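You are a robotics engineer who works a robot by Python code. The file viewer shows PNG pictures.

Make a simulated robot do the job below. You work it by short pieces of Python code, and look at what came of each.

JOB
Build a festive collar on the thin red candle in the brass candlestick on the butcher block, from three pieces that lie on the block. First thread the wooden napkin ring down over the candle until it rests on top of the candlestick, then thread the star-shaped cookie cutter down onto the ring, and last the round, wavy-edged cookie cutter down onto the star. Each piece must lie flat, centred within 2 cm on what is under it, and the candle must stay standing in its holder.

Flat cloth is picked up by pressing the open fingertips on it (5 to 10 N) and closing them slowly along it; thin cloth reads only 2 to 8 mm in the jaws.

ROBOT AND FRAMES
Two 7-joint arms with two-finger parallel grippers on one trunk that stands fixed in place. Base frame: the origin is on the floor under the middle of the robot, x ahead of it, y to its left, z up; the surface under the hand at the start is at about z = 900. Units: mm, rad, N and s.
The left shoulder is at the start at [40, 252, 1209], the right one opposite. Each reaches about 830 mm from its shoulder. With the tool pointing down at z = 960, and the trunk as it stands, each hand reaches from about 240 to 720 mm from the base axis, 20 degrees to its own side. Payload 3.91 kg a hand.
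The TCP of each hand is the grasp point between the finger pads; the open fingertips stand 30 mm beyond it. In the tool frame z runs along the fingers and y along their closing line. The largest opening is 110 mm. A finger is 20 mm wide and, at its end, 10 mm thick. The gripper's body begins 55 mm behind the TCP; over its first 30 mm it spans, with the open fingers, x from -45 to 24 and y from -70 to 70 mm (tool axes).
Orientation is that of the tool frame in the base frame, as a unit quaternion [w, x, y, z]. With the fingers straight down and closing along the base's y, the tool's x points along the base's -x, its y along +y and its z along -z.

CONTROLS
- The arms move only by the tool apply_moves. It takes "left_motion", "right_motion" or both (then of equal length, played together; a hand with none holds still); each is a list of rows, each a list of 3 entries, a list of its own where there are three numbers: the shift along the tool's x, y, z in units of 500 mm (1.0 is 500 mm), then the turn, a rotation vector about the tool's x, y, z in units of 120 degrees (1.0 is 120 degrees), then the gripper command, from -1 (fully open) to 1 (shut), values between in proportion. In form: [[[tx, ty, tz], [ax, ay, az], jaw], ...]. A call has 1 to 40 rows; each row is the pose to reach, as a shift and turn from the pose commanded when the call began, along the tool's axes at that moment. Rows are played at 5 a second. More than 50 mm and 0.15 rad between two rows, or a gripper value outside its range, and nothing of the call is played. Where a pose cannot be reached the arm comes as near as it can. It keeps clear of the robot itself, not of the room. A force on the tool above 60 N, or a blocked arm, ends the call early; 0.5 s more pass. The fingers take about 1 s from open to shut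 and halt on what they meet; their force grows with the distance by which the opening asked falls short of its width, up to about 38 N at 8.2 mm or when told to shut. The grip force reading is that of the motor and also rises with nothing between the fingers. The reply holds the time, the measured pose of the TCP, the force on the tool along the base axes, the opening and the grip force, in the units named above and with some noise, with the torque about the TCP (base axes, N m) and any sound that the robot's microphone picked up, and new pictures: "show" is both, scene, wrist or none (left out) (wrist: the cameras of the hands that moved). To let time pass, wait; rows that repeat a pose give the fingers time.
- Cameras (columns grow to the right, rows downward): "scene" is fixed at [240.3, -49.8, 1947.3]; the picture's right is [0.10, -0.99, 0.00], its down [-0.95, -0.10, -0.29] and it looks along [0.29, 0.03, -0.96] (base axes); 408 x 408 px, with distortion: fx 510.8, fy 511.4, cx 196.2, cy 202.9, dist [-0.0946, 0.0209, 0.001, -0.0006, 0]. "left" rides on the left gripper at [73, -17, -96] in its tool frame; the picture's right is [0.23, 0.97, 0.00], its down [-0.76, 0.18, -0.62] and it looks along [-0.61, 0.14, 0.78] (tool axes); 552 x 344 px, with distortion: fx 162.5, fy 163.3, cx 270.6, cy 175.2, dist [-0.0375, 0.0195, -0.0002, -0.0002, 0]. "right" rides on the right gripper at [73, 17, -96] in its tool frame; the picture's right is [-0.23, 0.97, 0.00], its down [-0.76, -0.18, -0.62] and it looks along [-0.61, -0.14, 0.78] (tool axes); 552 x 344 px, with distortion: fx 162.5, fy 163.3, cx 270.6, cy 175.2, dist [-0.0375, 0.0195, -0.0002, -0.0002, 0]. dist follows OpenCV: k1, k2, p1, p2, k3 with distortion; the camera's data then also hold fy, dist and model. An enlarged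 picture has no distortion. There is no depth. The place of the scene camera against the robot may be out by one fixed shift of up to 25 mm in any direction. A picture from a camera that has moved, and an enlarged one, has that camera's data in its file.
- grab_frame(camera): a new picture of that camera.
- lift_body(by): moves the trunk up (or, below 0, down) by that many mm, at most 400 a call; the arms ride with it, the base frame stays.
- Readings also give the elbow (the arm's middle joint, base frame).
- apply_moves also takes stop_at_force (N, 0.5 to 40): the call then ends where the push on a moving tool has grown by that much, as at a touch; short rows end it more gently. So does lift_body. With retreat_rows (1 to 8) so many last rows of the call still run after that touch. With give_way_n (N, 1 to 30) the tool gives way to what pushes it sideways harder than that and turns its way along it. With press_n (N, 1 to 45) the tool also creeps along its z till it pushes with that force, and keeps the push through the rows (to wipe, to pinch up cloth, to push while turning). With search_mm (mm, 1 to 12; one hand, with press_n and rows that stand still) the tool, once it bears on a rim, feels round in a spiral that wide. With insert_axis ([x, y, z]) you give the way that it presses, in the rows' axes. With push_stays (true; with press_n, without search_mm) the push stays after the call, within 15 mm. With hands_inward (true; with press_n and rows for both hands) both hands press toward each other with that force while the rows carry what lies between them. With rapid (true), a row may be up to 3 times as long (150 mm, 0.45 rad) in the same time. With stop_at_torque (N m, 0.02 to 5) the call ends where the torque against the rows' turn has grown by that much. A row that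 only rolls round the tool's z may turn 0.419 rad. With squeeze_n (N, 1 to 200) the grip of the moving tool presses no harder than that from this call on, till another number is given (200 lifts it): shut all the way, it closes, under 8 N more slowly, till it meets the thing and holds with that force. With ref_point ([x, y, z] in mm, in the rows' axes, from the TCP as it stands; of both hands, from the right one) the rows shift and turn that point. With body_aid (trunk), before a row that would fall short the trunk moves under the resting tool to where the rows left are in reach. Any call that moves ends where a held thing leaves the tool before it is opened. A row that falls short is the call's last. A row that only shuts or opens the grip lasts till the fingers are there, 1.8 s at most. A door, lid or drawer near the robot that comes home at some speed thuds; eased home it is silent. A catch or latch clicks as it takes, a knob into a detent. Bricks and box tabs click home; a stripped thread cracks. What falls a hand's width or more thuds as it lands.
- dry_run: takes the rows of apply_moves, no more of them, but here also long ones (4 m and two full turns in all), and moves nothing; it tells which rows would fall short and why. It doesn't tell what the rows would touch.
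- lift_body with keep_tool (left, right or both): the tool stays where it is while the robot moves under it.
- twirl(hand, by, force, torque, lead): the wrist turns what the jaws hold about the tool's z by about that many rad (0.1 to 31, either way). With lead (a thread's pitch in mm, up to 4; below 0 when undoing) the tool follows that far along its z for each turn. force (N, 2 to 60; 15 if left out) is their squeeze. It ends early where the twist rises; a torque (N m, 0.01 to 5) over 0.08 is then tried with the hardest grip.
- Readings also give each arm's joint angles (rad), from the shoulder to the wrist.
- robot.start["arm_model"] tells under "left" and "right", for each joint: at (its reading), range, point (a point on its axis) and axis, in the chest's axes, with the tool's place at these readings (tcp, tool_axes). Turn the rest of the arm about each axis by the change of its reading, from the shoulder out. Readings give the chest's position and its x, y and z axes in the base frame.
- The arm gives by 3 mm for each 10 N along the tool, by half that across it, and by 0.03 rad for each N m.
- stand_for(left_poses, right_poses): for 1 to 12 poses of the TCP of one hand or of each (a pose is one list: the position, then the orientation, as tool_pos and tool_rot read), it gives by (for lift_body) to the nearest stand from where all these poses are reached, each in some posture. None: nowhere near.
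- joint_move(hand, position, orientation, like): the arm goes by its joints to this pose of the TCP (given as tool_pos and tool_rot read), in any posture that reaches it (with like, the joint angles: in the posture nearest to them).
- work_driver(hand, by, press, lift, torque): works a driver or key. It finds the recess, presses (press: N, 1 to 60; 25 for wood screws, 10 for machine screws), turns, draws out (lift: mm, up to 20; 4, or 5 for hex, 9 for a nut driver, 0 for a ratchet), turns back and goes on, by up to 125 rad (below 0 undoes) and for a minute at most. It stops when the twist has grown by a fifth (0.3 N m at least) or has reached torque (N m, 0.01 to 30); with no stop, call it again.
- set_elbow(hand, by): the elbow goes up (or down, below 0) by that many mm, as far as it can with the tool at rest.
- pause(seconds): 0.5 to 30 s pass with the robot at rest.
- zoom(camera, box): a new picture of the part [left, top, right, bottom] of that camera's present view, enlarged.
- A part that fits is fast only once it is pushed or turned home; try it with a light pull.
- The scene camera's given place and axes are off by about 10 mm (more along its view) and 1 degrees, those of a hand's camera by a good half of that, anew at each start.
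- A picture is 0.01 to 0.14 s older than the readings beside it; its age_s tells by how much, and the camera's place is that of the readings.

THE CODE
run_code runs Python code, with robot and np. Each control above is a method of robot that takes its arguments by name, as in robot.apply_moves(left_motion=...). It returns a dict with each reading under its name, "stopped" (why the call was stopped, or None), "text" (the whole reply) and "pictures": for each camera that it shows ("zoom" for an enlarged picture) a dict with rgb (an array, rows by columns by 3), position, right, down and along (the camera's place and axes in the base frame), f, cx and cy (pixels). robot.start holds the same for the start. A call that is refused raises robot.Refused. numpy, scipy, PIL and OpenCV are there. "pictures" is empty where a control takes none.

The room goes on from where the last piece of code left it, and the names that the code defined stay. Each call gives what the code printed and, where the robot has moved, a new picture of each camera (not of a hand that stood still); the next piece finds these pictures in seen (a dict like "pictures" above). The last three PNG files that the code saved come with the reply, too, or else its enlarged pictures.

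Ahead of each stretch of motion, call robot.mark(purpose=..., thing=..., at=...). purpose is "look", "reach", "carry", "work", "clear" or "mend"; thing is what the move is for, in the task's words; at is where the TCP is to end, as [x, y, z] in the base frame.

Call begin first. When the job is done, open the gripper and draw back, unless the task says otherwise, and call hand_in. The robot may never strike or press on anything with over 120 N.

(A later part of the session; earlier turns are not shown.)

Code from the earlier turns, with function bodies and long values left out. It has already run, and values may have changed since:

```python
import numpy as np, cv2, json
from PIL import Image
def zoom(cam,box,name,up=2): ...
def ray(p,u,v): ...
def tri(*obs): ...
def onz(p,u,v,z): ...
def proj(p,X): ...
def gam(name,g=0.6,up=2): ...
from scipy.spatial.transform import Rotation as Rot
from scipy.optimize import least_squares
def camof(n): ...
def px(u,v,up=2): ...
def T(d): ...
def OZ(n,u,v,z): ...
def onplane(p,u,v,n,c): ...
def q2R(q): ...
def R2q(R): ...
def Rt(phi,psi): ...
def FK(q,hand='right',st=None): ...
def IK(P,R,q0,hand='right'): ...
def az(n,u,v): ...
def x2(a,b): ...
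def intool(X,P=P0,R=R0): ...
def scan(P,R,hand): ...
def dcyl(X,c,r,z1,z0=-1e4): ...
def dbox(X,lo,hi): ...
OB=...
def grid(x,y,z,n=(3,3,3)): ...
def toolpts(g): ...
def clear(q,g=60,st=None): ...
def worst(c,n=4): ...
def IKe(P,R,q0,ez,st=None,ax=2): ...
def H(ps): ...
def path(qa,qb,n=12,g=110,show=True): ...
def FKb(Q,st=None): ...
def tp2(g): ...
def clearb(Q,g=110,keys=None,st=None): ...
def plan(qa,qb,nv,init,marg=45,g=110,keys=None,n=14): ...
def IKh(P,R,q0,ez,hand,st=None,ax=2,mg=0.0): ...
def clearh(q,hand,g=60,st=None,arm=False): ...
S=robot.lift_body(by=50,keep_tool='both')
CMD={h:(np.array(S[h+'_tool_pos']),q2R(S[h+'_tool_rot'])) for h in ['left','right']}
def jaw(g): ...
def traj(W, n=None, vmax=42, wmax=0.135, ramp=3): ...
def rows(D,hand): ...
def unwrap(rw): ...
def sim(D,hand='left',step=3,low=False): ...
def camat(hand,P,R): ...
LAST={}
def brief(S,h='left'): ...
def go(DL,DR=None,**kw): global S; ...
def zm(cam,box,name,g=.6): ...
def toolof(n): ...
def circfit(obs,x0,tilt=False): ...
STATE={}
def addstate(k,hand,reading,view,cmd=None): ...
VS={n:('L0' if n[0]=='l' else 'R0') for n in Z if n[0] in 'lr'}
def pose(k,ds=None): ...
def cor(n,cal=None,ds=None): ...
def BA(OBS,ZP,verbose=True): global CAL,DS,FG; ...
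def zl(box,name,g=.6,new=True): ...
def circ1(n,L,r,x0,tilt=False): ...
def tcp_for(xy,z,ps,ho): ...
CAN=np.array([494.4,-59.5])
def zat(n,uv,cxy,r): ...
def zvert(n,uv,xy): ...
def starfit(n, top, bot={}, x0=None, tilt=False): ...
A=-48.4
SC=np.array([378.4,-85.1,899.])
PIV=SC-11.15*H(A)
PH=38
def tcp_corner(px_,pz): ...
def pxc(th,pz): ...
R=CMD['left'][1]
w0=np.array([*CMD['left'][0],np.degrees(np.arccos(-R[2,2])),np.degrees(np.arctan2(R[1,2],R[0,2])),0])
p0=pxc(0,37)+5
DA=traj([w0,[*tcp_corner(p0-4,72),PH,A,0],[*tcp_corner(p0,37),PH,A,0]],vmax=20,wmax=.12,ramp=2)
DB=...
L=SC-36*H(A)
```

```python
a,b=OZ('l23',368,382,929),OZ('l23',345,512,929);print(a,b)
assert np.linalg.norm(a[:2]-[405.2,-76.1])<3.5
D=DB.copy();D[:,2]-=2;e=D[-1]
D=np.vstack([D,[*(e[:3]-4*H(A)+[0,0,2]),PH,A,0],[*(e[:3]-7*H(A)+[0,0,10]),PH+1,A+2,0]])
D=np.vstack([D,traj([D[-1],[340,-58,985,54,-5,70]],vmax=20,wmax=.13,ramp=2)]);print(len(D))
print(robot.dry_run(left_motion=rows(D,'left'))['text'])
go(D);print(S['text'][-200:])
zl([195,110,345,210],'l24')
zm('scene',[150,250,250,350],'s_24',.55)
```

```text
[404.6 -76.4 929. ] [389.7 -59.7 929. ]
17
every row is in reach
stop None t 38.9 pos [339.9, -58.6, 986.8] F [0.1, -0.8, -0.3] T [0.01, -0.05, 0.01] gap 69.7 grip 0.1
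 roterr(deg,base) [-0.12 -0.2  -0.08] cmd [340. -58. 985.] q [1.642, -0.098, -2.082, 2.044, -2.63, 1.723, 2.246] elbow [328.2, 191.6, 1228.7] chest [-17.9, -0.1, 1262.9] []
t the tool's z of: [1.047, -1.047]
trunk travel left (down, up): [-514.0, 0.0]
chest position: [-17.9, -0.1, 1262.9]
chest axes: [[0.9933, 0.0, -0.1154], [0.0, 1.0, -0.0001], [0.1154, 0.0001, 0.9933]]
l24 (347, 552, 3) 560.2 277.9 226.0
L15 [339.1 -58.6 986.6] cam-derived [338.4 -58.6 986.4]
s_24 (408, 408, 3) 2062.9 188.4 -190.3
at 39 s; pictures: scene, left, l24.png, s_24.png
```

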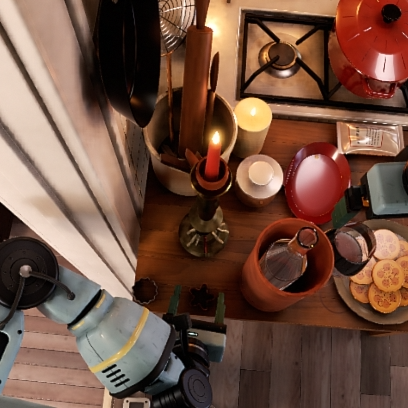

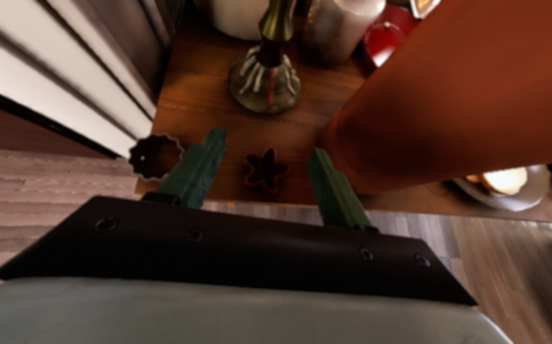

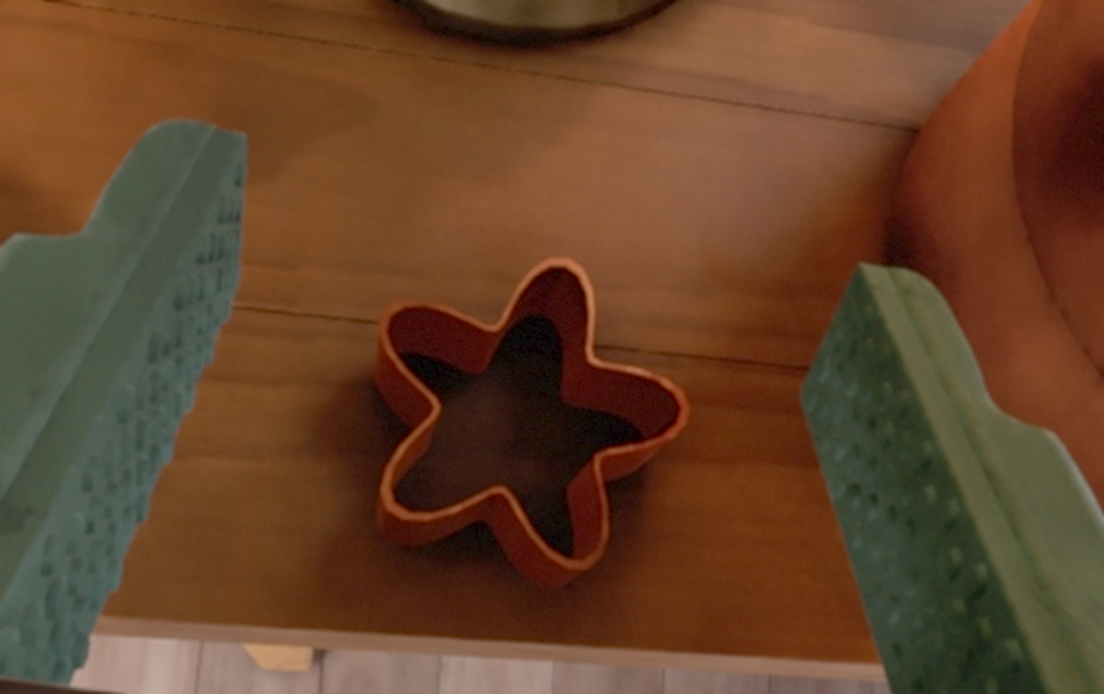

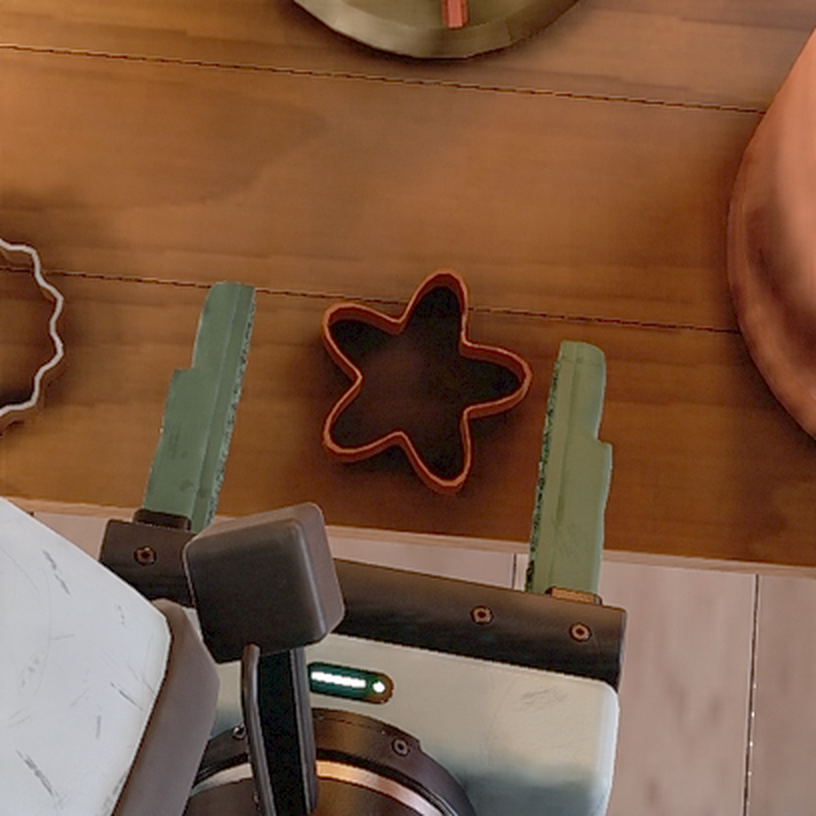

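```python
for n,L in [('l24',[(437,407),(497,328),(591,361),(598,456),(502,489),(391,506),(388,314),(560,262),(685,407),(587,564)]),('s_24',[(359,380),(403,320),(464,341),(466,410),(402,433),(330,446),(329,311),(448,272),(529,373),(452,484)])]:
    Q=np.array([OZ(n,*uv,921) for uv in L]);c=Q.mean(0);an=np.degrees(np.arctan2(*(Q-c)[:,1::-1].T));an[:5]+=36;print(n,c,np.linalg.norm(Q-c,axis=1).round(1),(an%72).round(1),(an%72).mean())
    if n=='l24': STAR=c[:2].copy();ph0=(an%72).mean()
print('tip contacts',OZ('l24',385,495,921),OZ('l24',382,330,921))
PS=ph0-54;PH=66;f=np.radians(PH)
GS=tcp_for(STAR,899+3+30*np.cos(f)+10*np.sin(f),PS,[10.5,2.3]);print(PS,GS)
w=LAST['left'].copy()
DL=traj([w,[*(GS+[-3,0,28]),PH-1,PS,63],[*(GS+[0,0,3]),PH,PS,63]],vmax=14,wmax=.08,ramp=2);sim(DL,step=1)
top=tcp_for(CAN,1414,-18,[10.5,2.3])
DC=traj([[*GS,PH,PS,0],[GS[0]+3,GS[1],990,PH,PS,0],[380,-45,1200,PH,-8,0],[410,-38,1360,PH,-18,0],[450,-47,1411,PH,-18,0],[*top,PH,-18,0],[*top[:2],1284,PH,-18,0]],vmax=34,ramp=2)
print(robot.dry_run(left_motion=rows(np.vstack([DL,[*GS,PH,PS,63],DC]),'left'))['text']);DD=np.vstack([DL,DC]);DD[:,5]=50;sim(DD,step=2)
```

```text
l24 [362.2  -66.17 921.  ] [14.  14.  13.9 14.  14.  26.7 26.5 26.4 26.7 26.9] [59.3 58.1 58.8 60.6 59.8 59.9 59.8 61.9 60.  60.2] 59.839358613987976
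s_24 [361.33 -66.11 921.  ] [14.3 14.  14.1 13.9 13.9 26.8 26.6 26.2 26.7 26.6] [62.6 56.1 60.9 60.5 60.8 61.1 59.1 61.  61.3 58.6] 60.18043960679752
tip contacts [346.  -45.2 921. ] [372.7 -42.6 921. ]
5.839358613987976 [351.988 -69.526 923.338]
0 [341. -60. 984.  55.  -3.  69.] [ 1.63 -0.12 -2.09  2.02 -2.63  1.75  2.26] 0.0 [ 328.  187. 1227.] [('chest', 13), ('cooler', 36), ('frame', 38)]
1 [343. -63. 981.  58.  -0.  67.] [ 1.6  -0.16 -2.1   1.97 -2.65  1.82  2.3 ] 0.0 [ 324.  173. 1218.] [('chest', 8), ('cooler', 34), ('frame', 42)]
2 [345. -67. 973.  61.   3.  65.] [ 1.57 -0.21 -2.13  1.9  -2.66  1.87  2.34] 0.0 [ 318.  159. 1207.] [('chest', 2), ('cooler', 32), ('frame', 48)]
3 [347. -69. 960.  64.   5.  63.] [ 1.53 -0.24 -2.16  1.83 -2.69  1.9   2.36] 0.0 [ 312.  148. 1194.] [('chest', -3), ('cooler', 29), ('table', 38)]
4 [350. -70. 946.  65.   6.  63.] [ 1.5  -0.26 -2.2   1.79 -2.71  1.9   2.38] 0.0 [ 309.  143. 1185.] [('chest', -5), ('table', 25), ('cooler', 28)]
5 [351. -70. 933.  66.   6.  63.] [ 1.47 -0.27 -2.23  1.75 -2.73  1.88  2.39] 0.0 [ 305.  140. 1176.] [('chest', -6), ('table', 12), ('cooler', 27)]
6 [352. -70. 926.  66.   6.  63.] [ 1.46 -0.27 -2.24  1.73 -2.74  1.88  2.4 ] 0.0 [ 304.  139. 1172.] [('chest', -7), ('table', 5), ('cooler', 27)]
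every row is in reach
0 [341. -60. 984.  55.  -3.  50.] [ 1.63 -0.12 -2.09  2.02 -2.63  1.75  2.26] 0.0 [ 328.  187. 1227.] [('chest', 13), ('frame', 38), ('cooler', 45)]
2 [345. -67. 973.  61.   3.  50.] [ 1.57 -0.21 -2.13  1.9  -2.66  1.87  2.34] 0.0 [ 318.  159. 1207.] [('chest', 2), ('cooler', 39), ('frame', 48)]
4 [350. -70. 946.  65.   6.  50.] [ 1.5  -0.26 -2.2   1.79 -2.71  1.9   2.38] 0.0 [ 309.  143. 1185.] [('chest', -5), ('table', 25), ('cooler', 34)]
6 [352. -70. 926.  66.   6.  50.] [ 1.46 -0.27 -2.24  1.73 -2.74  1.88  2.4 ] 0.0 [ 304.  139. 1172.] [('chest', -7), ('table', 5), ('cooler', 33)]
8 [354. -70. 974.  66.   6.  50.] [ 1.55 -0.24 -2.15  1.84 -2.69  1.92  2.36] 0.0 [ 314.  147. 1202.] [('chest', -3), ('cooler', 33), ('frame', 52)]
10 [ 359.  -67. 1041.   66.    5.   50.] [ 1.68 -0.19 -2.02  1.96 -2.61  1.96  2.28] 0.0 [ 324.  164. 1247.] [('chest', 4), ('cooler', 33), ('frame', 42)]
12 [ 367.  -57. 1108.   66.   -0.   50.] [ 1.82 -0.08 -1.9   2.1  -2.56  1.91  2.18] 0.0 [ 330.  197. 1296.] [('chest', 14), ('frame', 36), ('cooler', 41)]
14 [ 376.  -47. 1174.   66.   -6.   50.] [ 1.95  0.05 -1.78  2.2  -2.49  1.81  2.03] 0.0 [ 326.  240. 1342.] [('chest', 28), ('frame', 40), ('cooler', 51)]
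16 [ 386.  -42. 1241.   66.  -11.   50.] [ 2.05  0.17 -1.65  2.21 -2.39  1.69  1.87] 0.0 [ 314.  277. 1377.] [('chest', 33), ('stick', 47), ('frame', 57)]
18 [ 396.  -39. 1308.   66.  -16.   50.] [ 2.13  0.26 -1.52  2.16 -2.27  1.56  1.68] 0.0 [ 298.  310. 1403.] [('head', 28), ('chest', 47), ('stick', 52)]
20 [ 415.  -39. 1372.   66.  -18.   50.] [ 2.2   0.3  -1.43  2.02 -2.15  1.48  1.49] 0.0 [ 285.  321. 1424.] [('head', 20), ('stick', 44), ('pan', 52)]
22 [ 463.  -51. 1413.   66.  -18.   50.] [ 2.21  0.25 -1.42  1.78 -2.12  1.39  1.32] 0.0 [ 286.  305. 1429.] [('stick', 16), ('pan', 40), ('chest', 50)]
24 [ 484.  -58. 1369.   66.  -18.   50.] [ 2.13  0.24 -1.48  1.79 -2.22  1.34  1.37] 0.0 [ 299.  301. 1406.] [('stick', 13), ('pan', 26), ('chest', 49)]
26 [ 484.  -58. 1301.   66.  -18.   50.] [ 2.04  0.25 -1.56  1.89 -2.36  1.34  1.49] 0.0 [ 312.  304. 1374.] [('stick', 13), ('pan', 26), ('chest', 53)]
27 [ 484.  -58. 1284.   66.  -18.   50.] [ 2.01  0.25 -1.59  1.91 -2.4   1.34  1.51] 0.0 [ 315.  304. 1365.] [('stick', 3), ('pan', 26), ('chest', 54)]
at 39 s; pictures: scene
```

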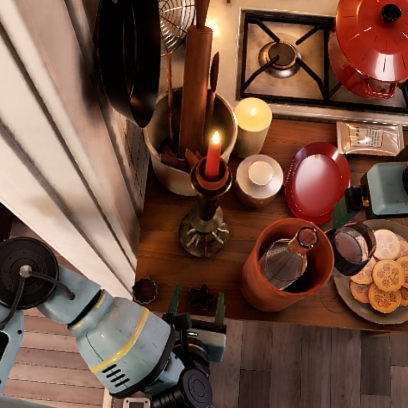

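```python
DL=traj([w,[*(GS+[-3,0.5,28]),PH-1,PS,63],[*(GS+[0.7,0.5,-0.8]),PH,PS,63]],vmax=14,wmax=.08,ramp=2)
robot.mark(purpose='mend',thing='star-shaped cookie cutter',at=[float(v) for v in GS])
go(DL)
zl([195,110,345,210],'l25')
```

```text
stop None t 40.9 pos [352.8, -69.0, 923.8] F [-0.9, 0.3, -0.8] T [0.01, 0.02, 0.03] gap 64.7 grip 0.1
 roterr(deg,base) [-0.01 -0.3  -0.11] cmd [352.7 -69.  922.5] q [1.475, -0.284, -2.264, 1.724, -2.73, 1.864, 2.417] elbow [304.9, 136.2, 1172.1] chest [-17.4, 0.1, 1262.2] []
l25 (347, 552, 3) 560.2 277.9 226.0
L16 [352.9 -68.8 923.5] cam-derived [353.  -68.6 923.2]
at 41 s; pictures: scene, left, l25.png
```

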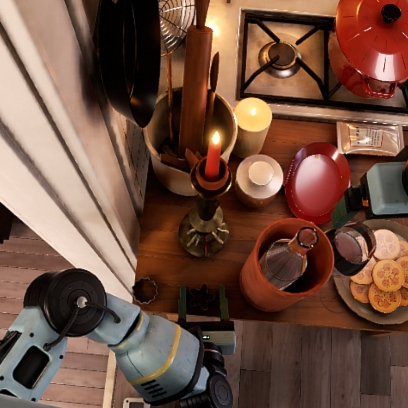

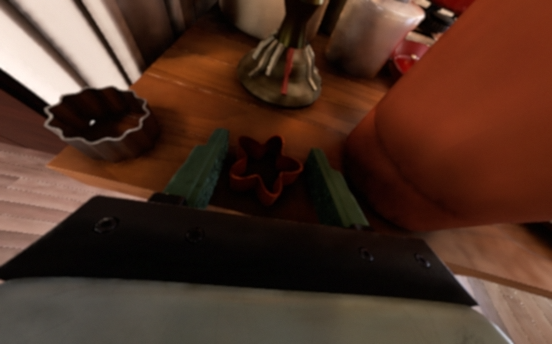

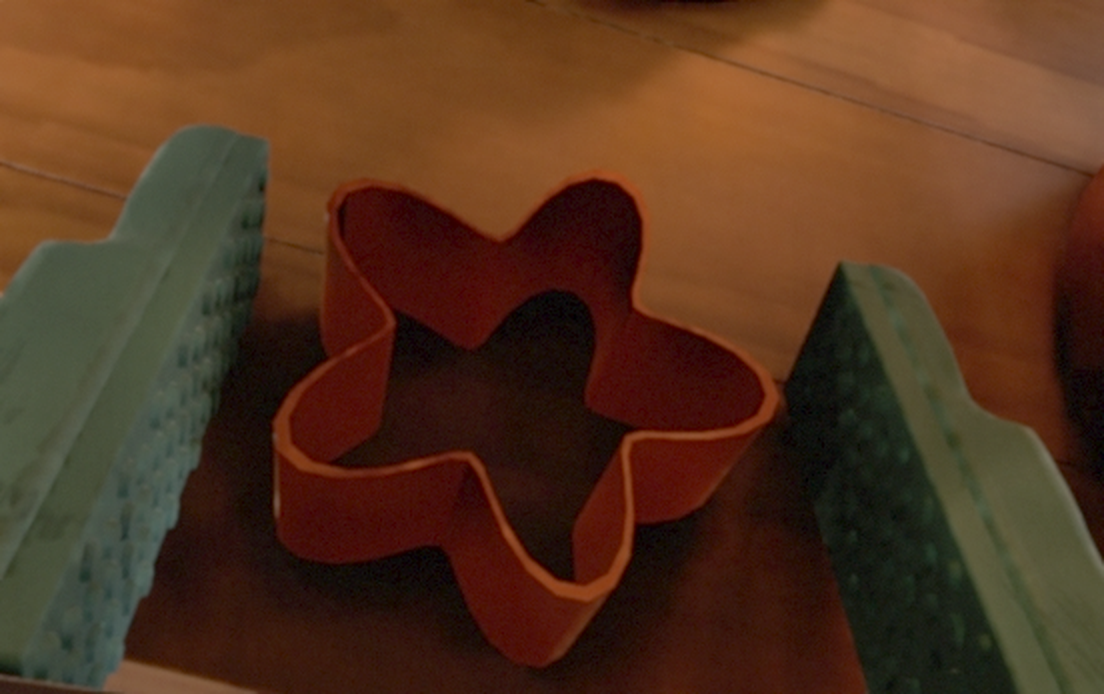

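```python
def starM(ps):
    ai=np.radians(ps+90-72*np.arange(5));at=np.radians(ps+126-72*np.arange(5))
    return np.vstack([14*np.c_[np.cos(ai),np.sin(ai),0*ai],26.7*np.c_[np.cos(at),np.sin(at),0*at]])
SM=starM(PS)
top25={0:(391,322),1:(501,240),2:(636,309),3:(627,438),4:(471,457),8:(772,397),7:(607,177),9:(597,591)}
def rel(n,x): P,R=pose(VS[n]);return np.round([(x[:3]-P)@H(PS),(x[:3]-P)@H(PS+90),(x[:3]-P)[2]],1),np.degrees(x[3:]).round(1)
x,e=starfit('l25',top25,{1:(470,350),2:(585,405)});print(x,e,rel('l25',x))
r=rel('l25',x)[0];assert abs(r[0]-10.5)<2.5 and abs(r[1]-2.2)<2
w=LAST['left'].copy();w[5]=0
go(np.array([w,w,w,w]),squeeze_n=15)
zl([195,110,345,210],'l26')
```

```text
[362.745 -65.271 921.286   0.017] 3.9 (array([10.1,  2.5, -2.2]), array([1.]))
stop None t 42.8 pos [352.9, -68.8, 923.7] F [0.8, 0.7, -0.3] T [0.01, 0.0, -0.02] gap 50.3 grip 14.4
 roterr(deg,base) [-0.01 -0.3  -0.11] cmd [352.7 -69.  922.5] q [1.473, -0.284, -2.264, 1.723, -2.728, 1.864, 2.417] elbow [304.9, 136.2, 1172.1] chest [-17.3, 0.2, 1262.2] []
l26 (347, 552, 3) 560.2 277.9 226.0
L17 [353.  -68.7 923.4] cam-derived [353.1 -68.5 923.1]
at 43 s; pictures: scene, left, l26.png
```

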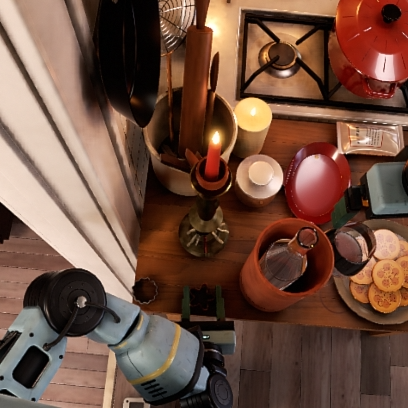

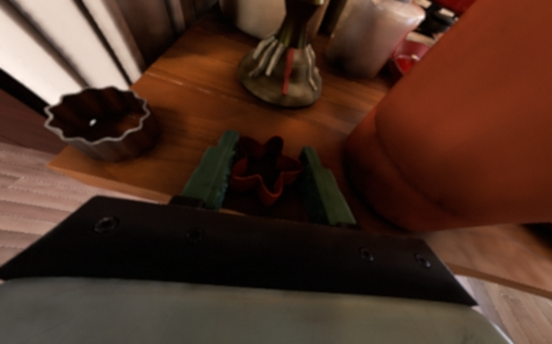

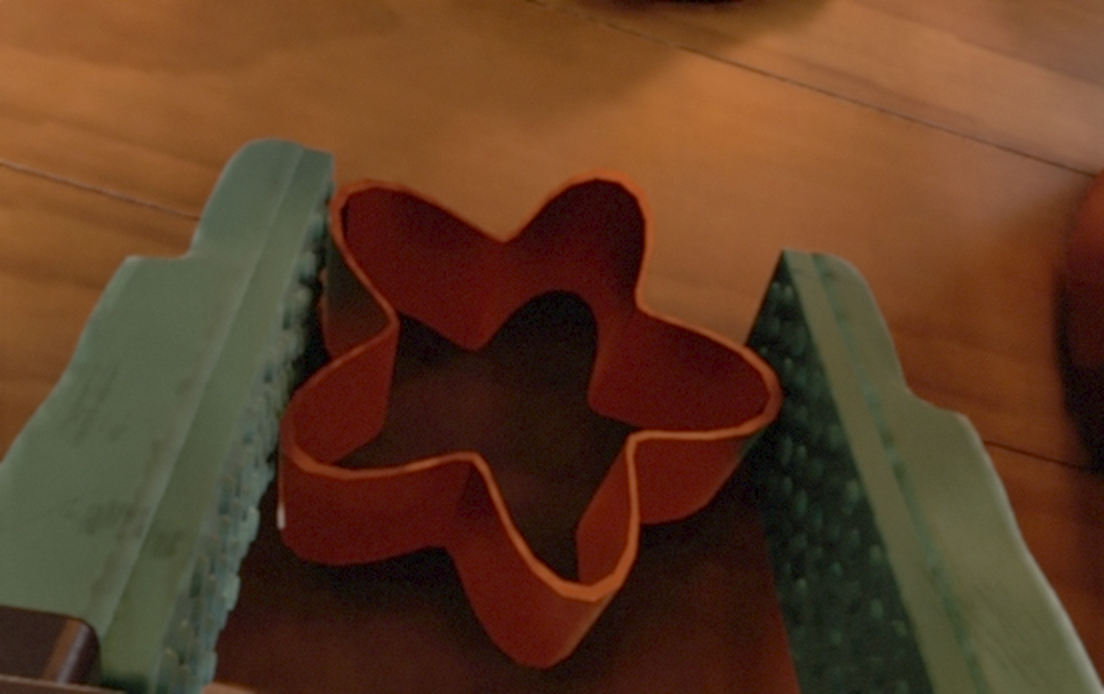

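```python
robot.mark(purpose='carry',thing='star-shaped cookie cutter',at=[484.,-58.,1285.])
w=LAST['left'].copy()
go(np.array([w+[d*.5,0,d,0,0,0] for d in (2,5,9,13,17,20)]))
zl([195,110,345,210],'l27')
```

```text
stop None t 44.3 pos [362.8, -68.8, 944.4] F [0.4, -0.5, -0.5] T [-0.03, 0.0, -0.01] gap 50.3 grip 14.1
 roterr(deg,base) [ 0.01 -0.04  0.05] cmd [362.7 -69.  942.5] q [1.532, -0.271, -2.232, 1.756, -2.695, 1.854, 2.403] elbow [309.1, 141.9, 1191.5] chest [-17.6, 0.2, 1262.4] []
l27 (347, 552, 3) 560.2 277.9 226.0
L18 [362.3 -69.1 945. ] cam-derived [361.7 -69.3 945.7]
at 44 s; pictures: scene, left, l27.png
```

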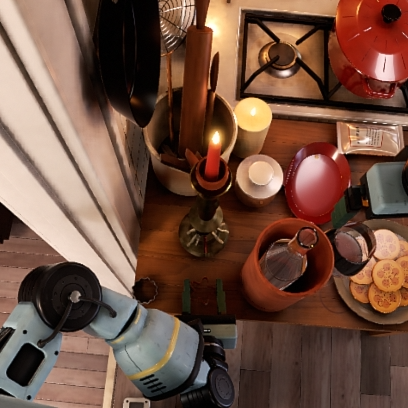

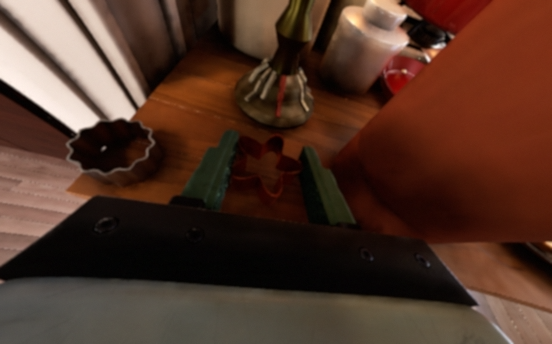

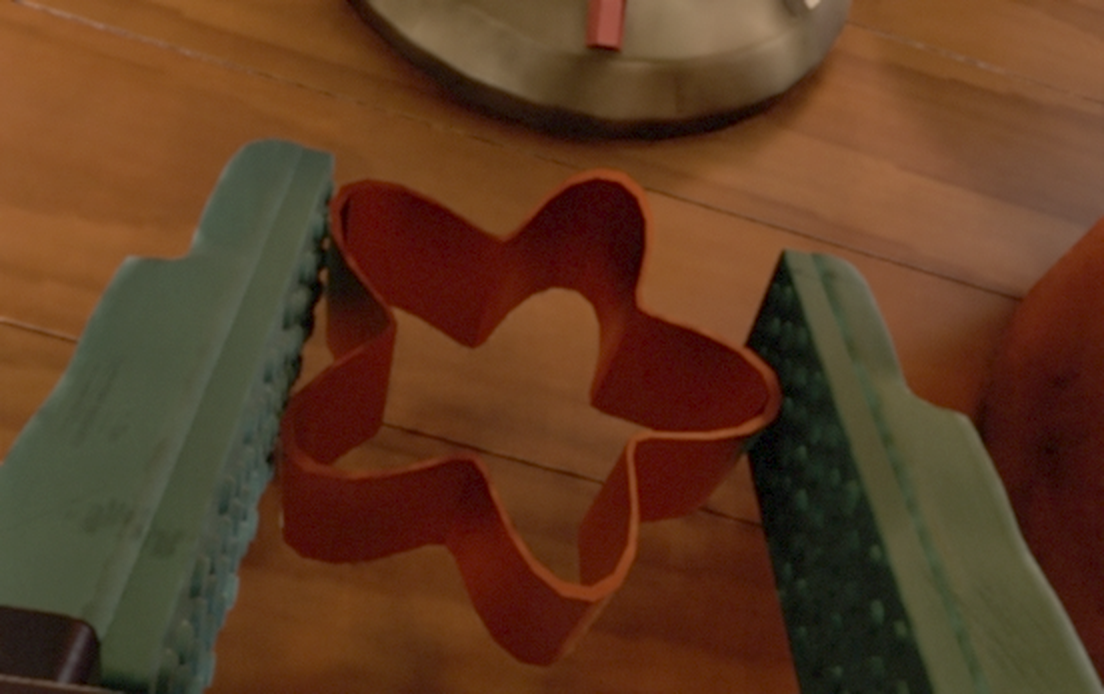

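```python
w=LAST['left'].copy();P2=-16
top=tcp_for([495.2,-60.4],1412,P2,[10.2,2.2])+[1,1,0]
DL=traj([w,[372,-66,1020,PH,PS-2,0],[388,-48,1200,PH,-7,0],[412,-40,1355,PH,P2,0],[450,-48,1409,PH,P2,0],[*top,PH,P2,0]],vmax=30,ramp=4);PS=P2;SM=starM(PS)
print(robot.dry_run(left_motion=rows(DL,'left'))['text'])
go(DL)
zl([195,125,345,225],'l28',.7)
zm('scene',[165,85,265,195],'s_28',.7)
```

```text
every row is in reach
stop None t 48.9 pos [487.0, -60.8, 1412.8] F [0.8, 0.1, 0.5] T [-0.01, 0.01, 0.03] gap 50.3 grip 13.8
 roterr(deg,base) [-0.33 -0.05  0.03] cmd [ 485.8  -58.7 1412. ] q [2.361, 0.204, -1.63, 1.679, -2.026, 1.222, 1.398] elbow [260.1, 290.4, 1469.0] chest [-17.2, -0.6, 1263.1] []
l28 (347, 552, 3) 560.2 277.9 173.8
L19 [ 486.9  -60.8 1412.6] cam-derived [ 486.7  -60.9 1412.4]
s_28 (408, 408, 3) 1881.0 134.0 436.8
at 49 s; pictures: scene, left, l28.png, s_28.png
```

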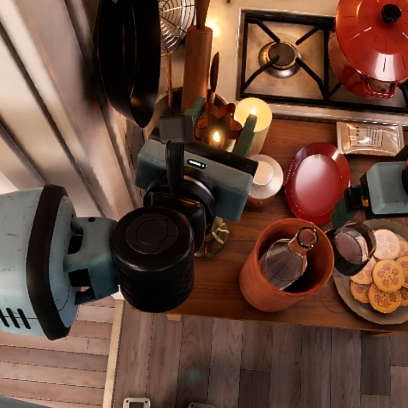

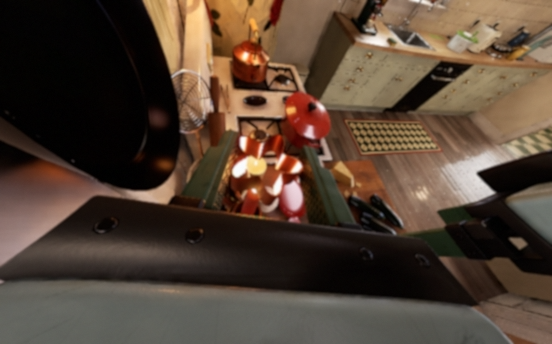

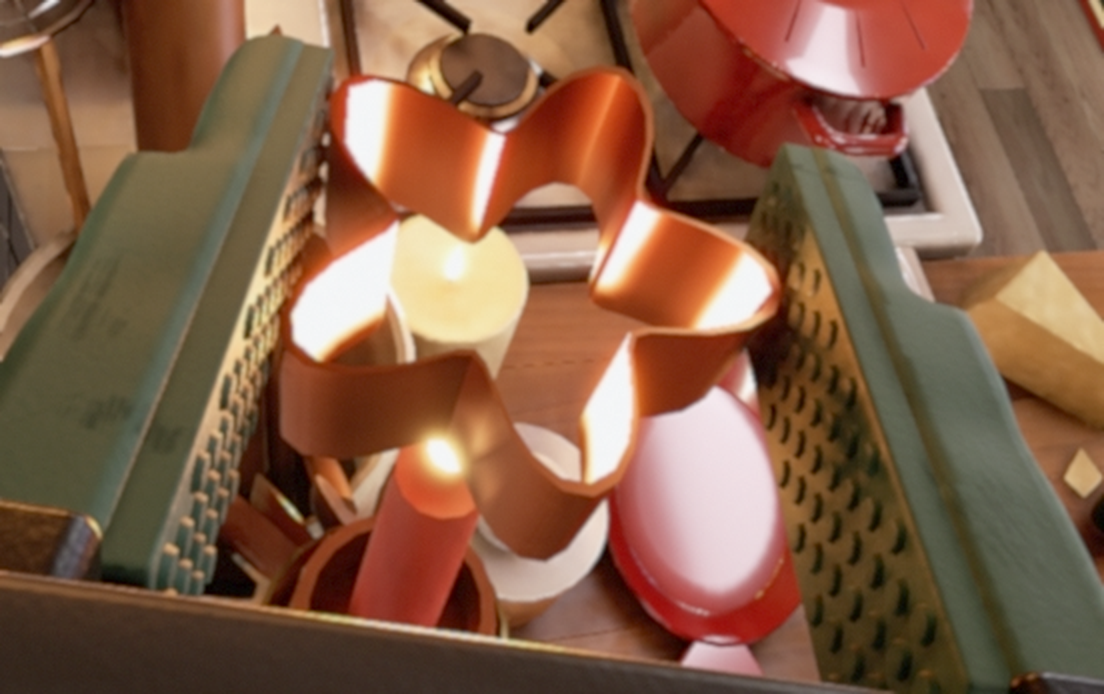

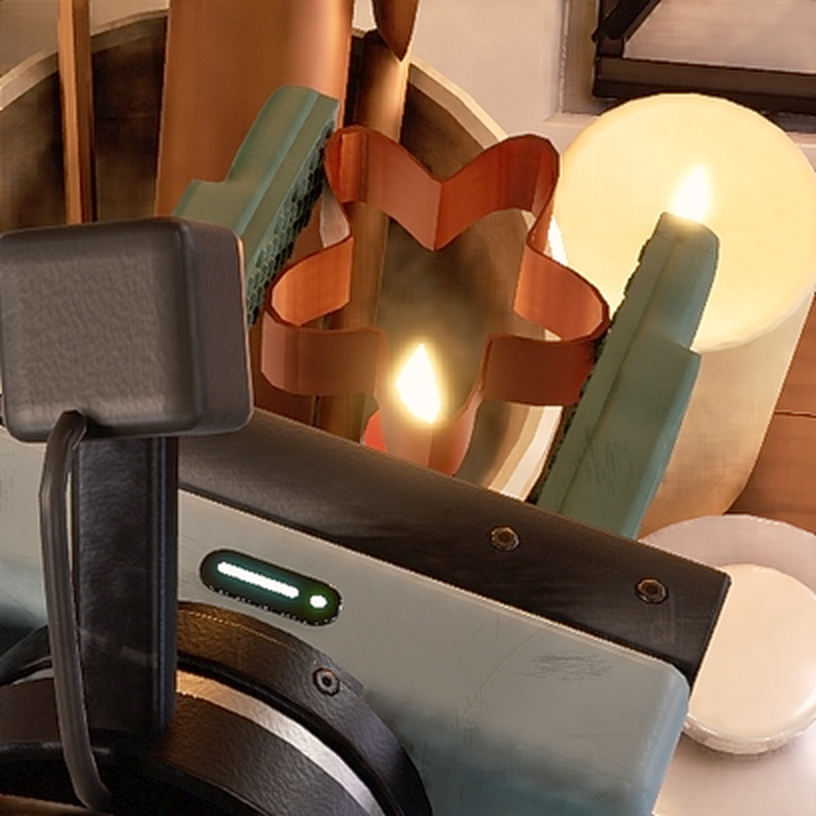

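```python
def starfit2(obs,x0,zfix=None):
    def f(x):
        r=[]
        for n,(top,bot) in obs.items():
            M=np.array([SM[i] for i in top]+[SM[i]*.96+[0,0,-22.3] for i in bot]);U=np.array([px(*uv) for uv in list(top.values())+list(bot.values())])
            r+=list((proj(cor(n),Rot.from_rotvec([x[4],x[5],x[3]]).apply(M)+x[:3])-U).ravel())
        if zfix: r.append((x[2]-zfix)*10)
        return r
    s=least_squares(f,np.r_[x0,0,0,0]);return s.x[:3].round(1),np.degrees(s.x[3:]).round(1),np.abs(s.fun).max().round(1)
o28={'l28':({0:(398,218),1:(505,135),2:(640,201),3:(631,333),4:(476,353),8:(776,290),7:(612,72),9:(600,487)},{1:(474,241),2:(588,295)}),
's_28':({0:(352,237),1:(441,183),2:(526,247),3:(490,338),4:(381,329),8:(605,322),7:(545,138),6:(338,132),5:(268,308)},{1:(434,251),2:(514,311),0:(350,302)})}
print(starfit2(o28,[495,-60,1410]));a=starfit2({'l28':o28['l28']},[495,-60,1410]);print(a,starfit2({'s_28':o28['s_28']},[495,-60,1410],a[0][2]))
print('candle top by left',circ1('l28',[(396,470),(405,497),(425,513),(450,519),(474,510),(400,450)],7.5,[495,-60,1347]),OZ('l28',438,479,1347.5))
```

```text
(array([ 495.1,  -60.5, 1412.8]), array([ 1.4, -0.4,  0.7]), np.float64(7.1))
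(array([ 497.6,  -61.9, 1409.8]), array([ 1.3, -0. , -1.2]), np.float64(3.4)) (array([ 494.9,  -60.2, 1409.8]), array([ 0.6, -0.8, -0.3]), np.float64(1.8))
candle top by left (array([ 495.579,  -60.472, 1348.561]), np.float64(0.13113392090545428)) [ 494.7  -59.3 1347.5]
at 49 s; pictures: none, as the robot has not moved
```

```python
w=LAST['left'].copy()
go(traj([w,w+[-1.6,.3,-15,0,0,0],w+[-1.6,.3,-35,0,0,0]],vmax=10,ramp=2))
zl([195,125,345,225],'l29',.8)
zm('scene',[175,100,255,180],'s_29',.7)
zm('right',[450,170,552,290],'r29',.7);VS['r29']='R1'
```

```text
stop None t 50.4 pos [483.5, -57.4, 1378.4] F [-0.4, 0.0, 0.1] T [0.0, -0.01, 0.04] gap 50.3 grip 14.3
 roterr(deg,base) [-0.34 -0.15  0.04] cmd [ 484.2  -58.4 1377. ] q [2.318, 0.218, -1.66, 1.763, -2.105, 1.227, 1.482] elbow [270.2, 296.5, 1452.6] chest [-17.7, -0.6, 1263.1] []
l29 (347, 552, 3) 560.2 277.9 173.8
L20 [ 483.3  -58.2 1378.1] cam-derived [ 483.2  -59.  1377.8]
s_29 (408, 408, 3) 2590.2 108.0 524.0
r29 (347, 552, 3) 468.4 -336.6 14.9
at 50 s; pictures: scene, left, l29.png, s_29.png, r29.png
```

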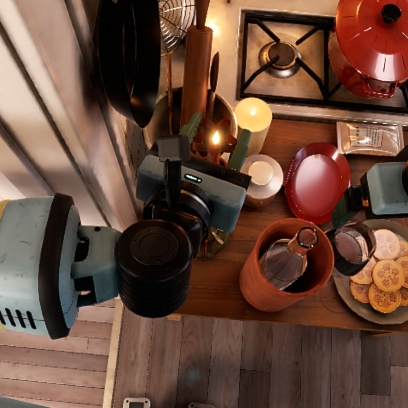

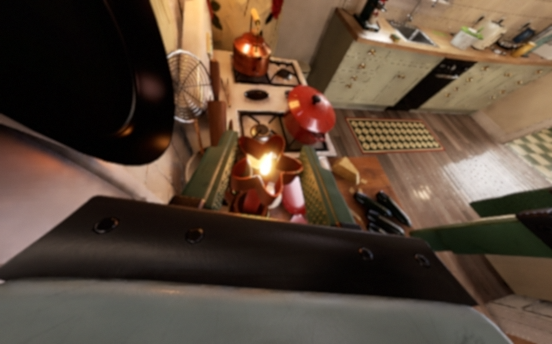

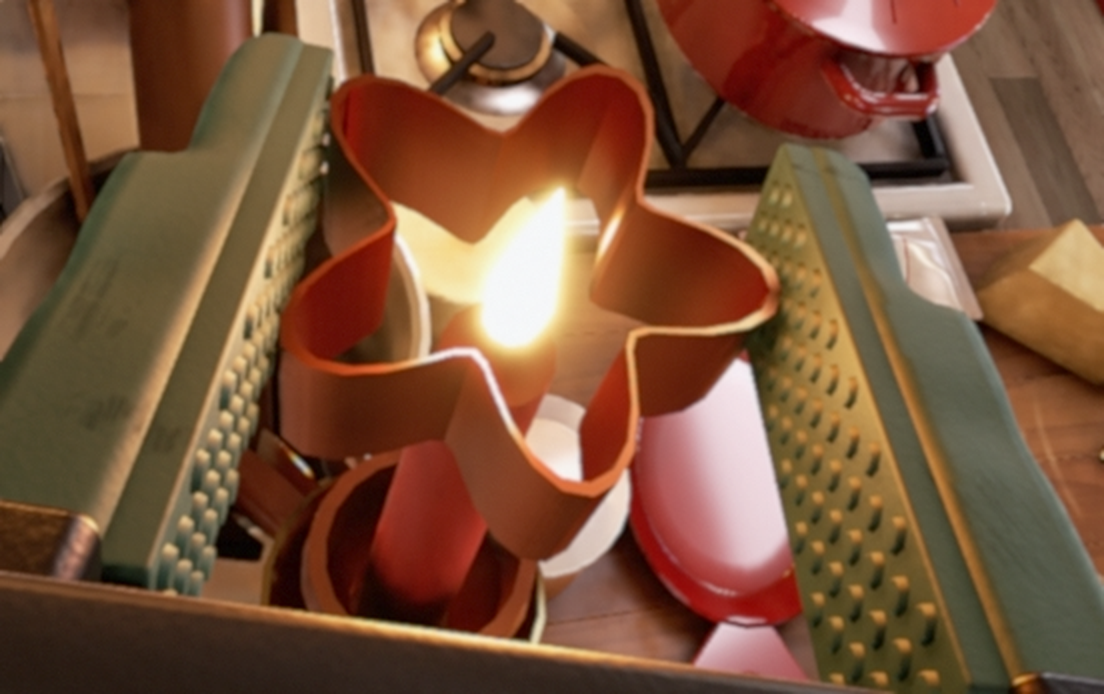

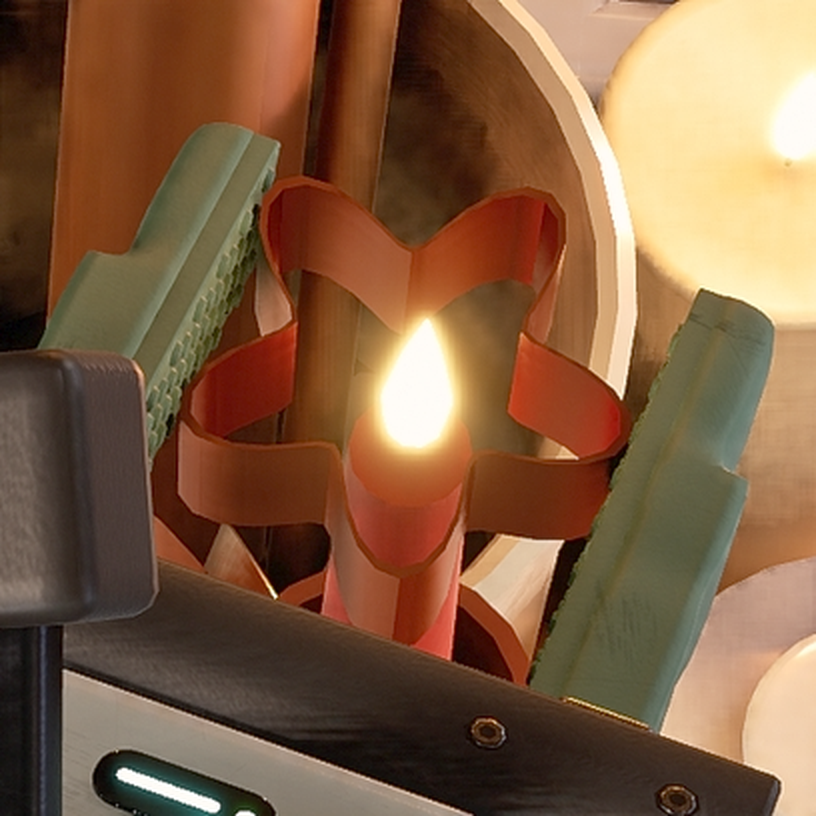

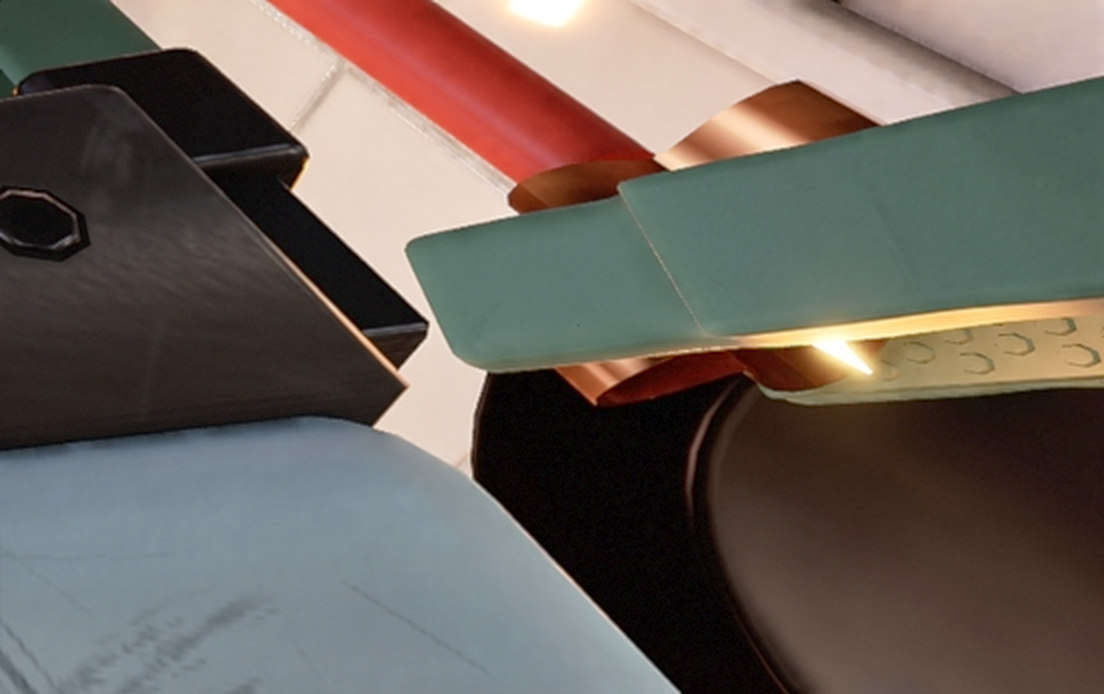

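```python
LT=({0:(394,219),1:(502,134),2:(638,201),3:(631,333),4:(476,353),8:(775,290),7:(612,72),9:(600,487)},{1:(474,244),2:(589,297)})
o={'l29':LT,'s_29':({0:(295,321),1:(416,249),2:(523,331),3:(476,454),4:(335,446),8:(626,428),7:(549,192),6:(276,187),5:(182,422),9:(403,573)},{2:(508,413),0:(292,402)})}
a=starfit2({'l29':LT},[495,-60,1376]);print(a,[starfit2({'s_29':o['s_29']},[495,-60,1376],z) for z in (a[0][2],a[0][2]-1.5)])
print('candle top by left',circ1('l29',[(437,345),(452,315),(470,306),(555,355),(548,385),(525,403),(510,407)],7.5,[495,-60,1347]))
print('flame tip',T({'l29':(563,187),'s_29':(428,318),'r29':(872,374)}),T({'s_29':(428,318),'r29':(872,374)}),OZ('l29',563,187,1383.5))
print('ring by left',circ1('l29',[(327,550),(335,515),(365,480),(395,466),(340,600),(522,565),(510,595),(490,625)],18.4,[495,-60,1260]))
# overlay of star outline in the right view
def outline(ps,n=300):
    t=np.linspace(0,2*np.pi,n);u=np.abs((np.degrees(t)-(ps-90)+36)%72-36);r=np.interp(u,[0,5,10,15,20,28,36],[27.4,26.9,25.4,23,20.3,16.5,14.6]);return np.c_[r*np.cos(t),r*np.sin(t),0*t]
def overlay(n,curves,out):
    im=np.array(Image.open(n+'.png').convert('RGB'))
    for C in curves: cv2.polylines(im,[np.int32(((proj(cor(n),C)+.5)*2-.5)*16)],True,(0,255,255),1,cv2.LINE_AA,4)
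    Image.fromarray(im).save(out)
c=starfit2({'s_29':o['s_29']},[495,-60,1376],a[0][2])[0]
overlay('r29',[outline(PS)+c,outline(PS)+c-[0,0,22.3]],'ov.png')
```

```text
(array([ 493.8,  -58.9, 1375.8]), array([ 1.4, -0.3, -0.6]), np.float64(2.6)) [(array([ 492.7,  -57.7, 1375.8]), array([ 1.3, -0.9, -0. ]), np.float64(2.8)), (array([ 493.4,  -57.7, 1374.3]), array([ 1.3, -0.9, -0.1]), np.float64(2.8))]
candle top by left (array([ 494.804,  -60.257, 1348.081]), np.float64(0.14847768548277518))
flame tip (array([ 494.1,  -59.9, 1384.6]), [0.9, 0.5, 0.6]) (array([ 494.1,  -59.4, 1384.1]), [0.1, 0.1]) [ 495.6  -61.  1383.5]
ring by left (array([ 493.923,  -60.668, 1264.199]), np.float64(0.3550282886791152))
at 50 s; pictures: ov.png
```

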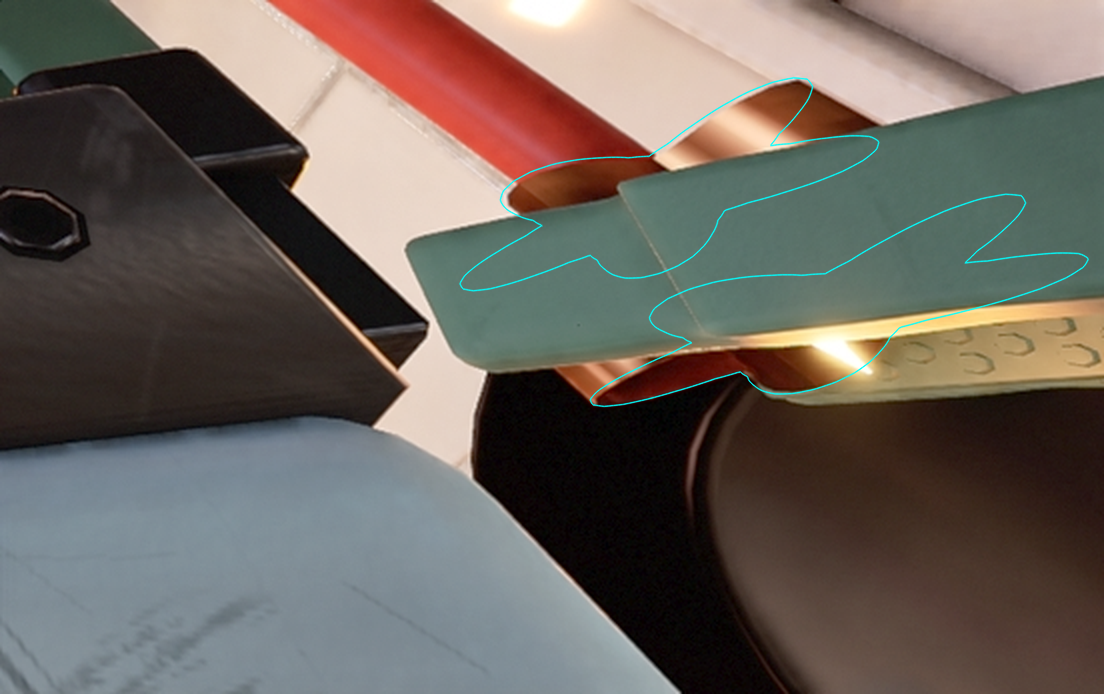

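```python
w=LAST['left'].copy()
D=np.array([w+[1.4*min(1,d/4),-1.7*min(1,d/4),-d,0,0,0] for d in [1.5,4,8]+list(np.linspace(13,78,14))+[81]])
go(D,stop_at_force=3);CMD['left']=(CMD['left'][0],Rt(PH,PS))
zl([195,125,345,225],'l30',.65)
zm('scene',[175,120,255,200],'s_30',.6)
zm('right',[375,110,495,200],'r30',.6);VS['r30']='R1'
```

```text
stop None t 54.3 pos [485.8, -60.8, 1297.4] F [0.1, 1.0, -0.3] T [0.0, 0.01, 0.0] gap 50.3 grip 14.4
 roterr(deg,base) [-0.27 -0.06 -0.07] cmd [ 485.6  -60.1 1296. ] q [2.213, 0.208, -1.751, 1.874, -2.29, 1.237, 1.651] elbow [292.6, 291.6, 1420.7] chest [-16.9, -0.6, 1262.6] []
l30 (347, 552, 3) 560.2 277.9 173.8
L21 [ 485.8  -61.1 1297.2] cam-derived [ 485.7  -61.4 1297. ]
s_30 (408, 408, 3) 2595.8 108.0 422.6
r30 (347, 552, 3) 618.0 -352.1 250.7
at 54 s; pictures: scene, left, l30.png, s_30.png, r30.png
```

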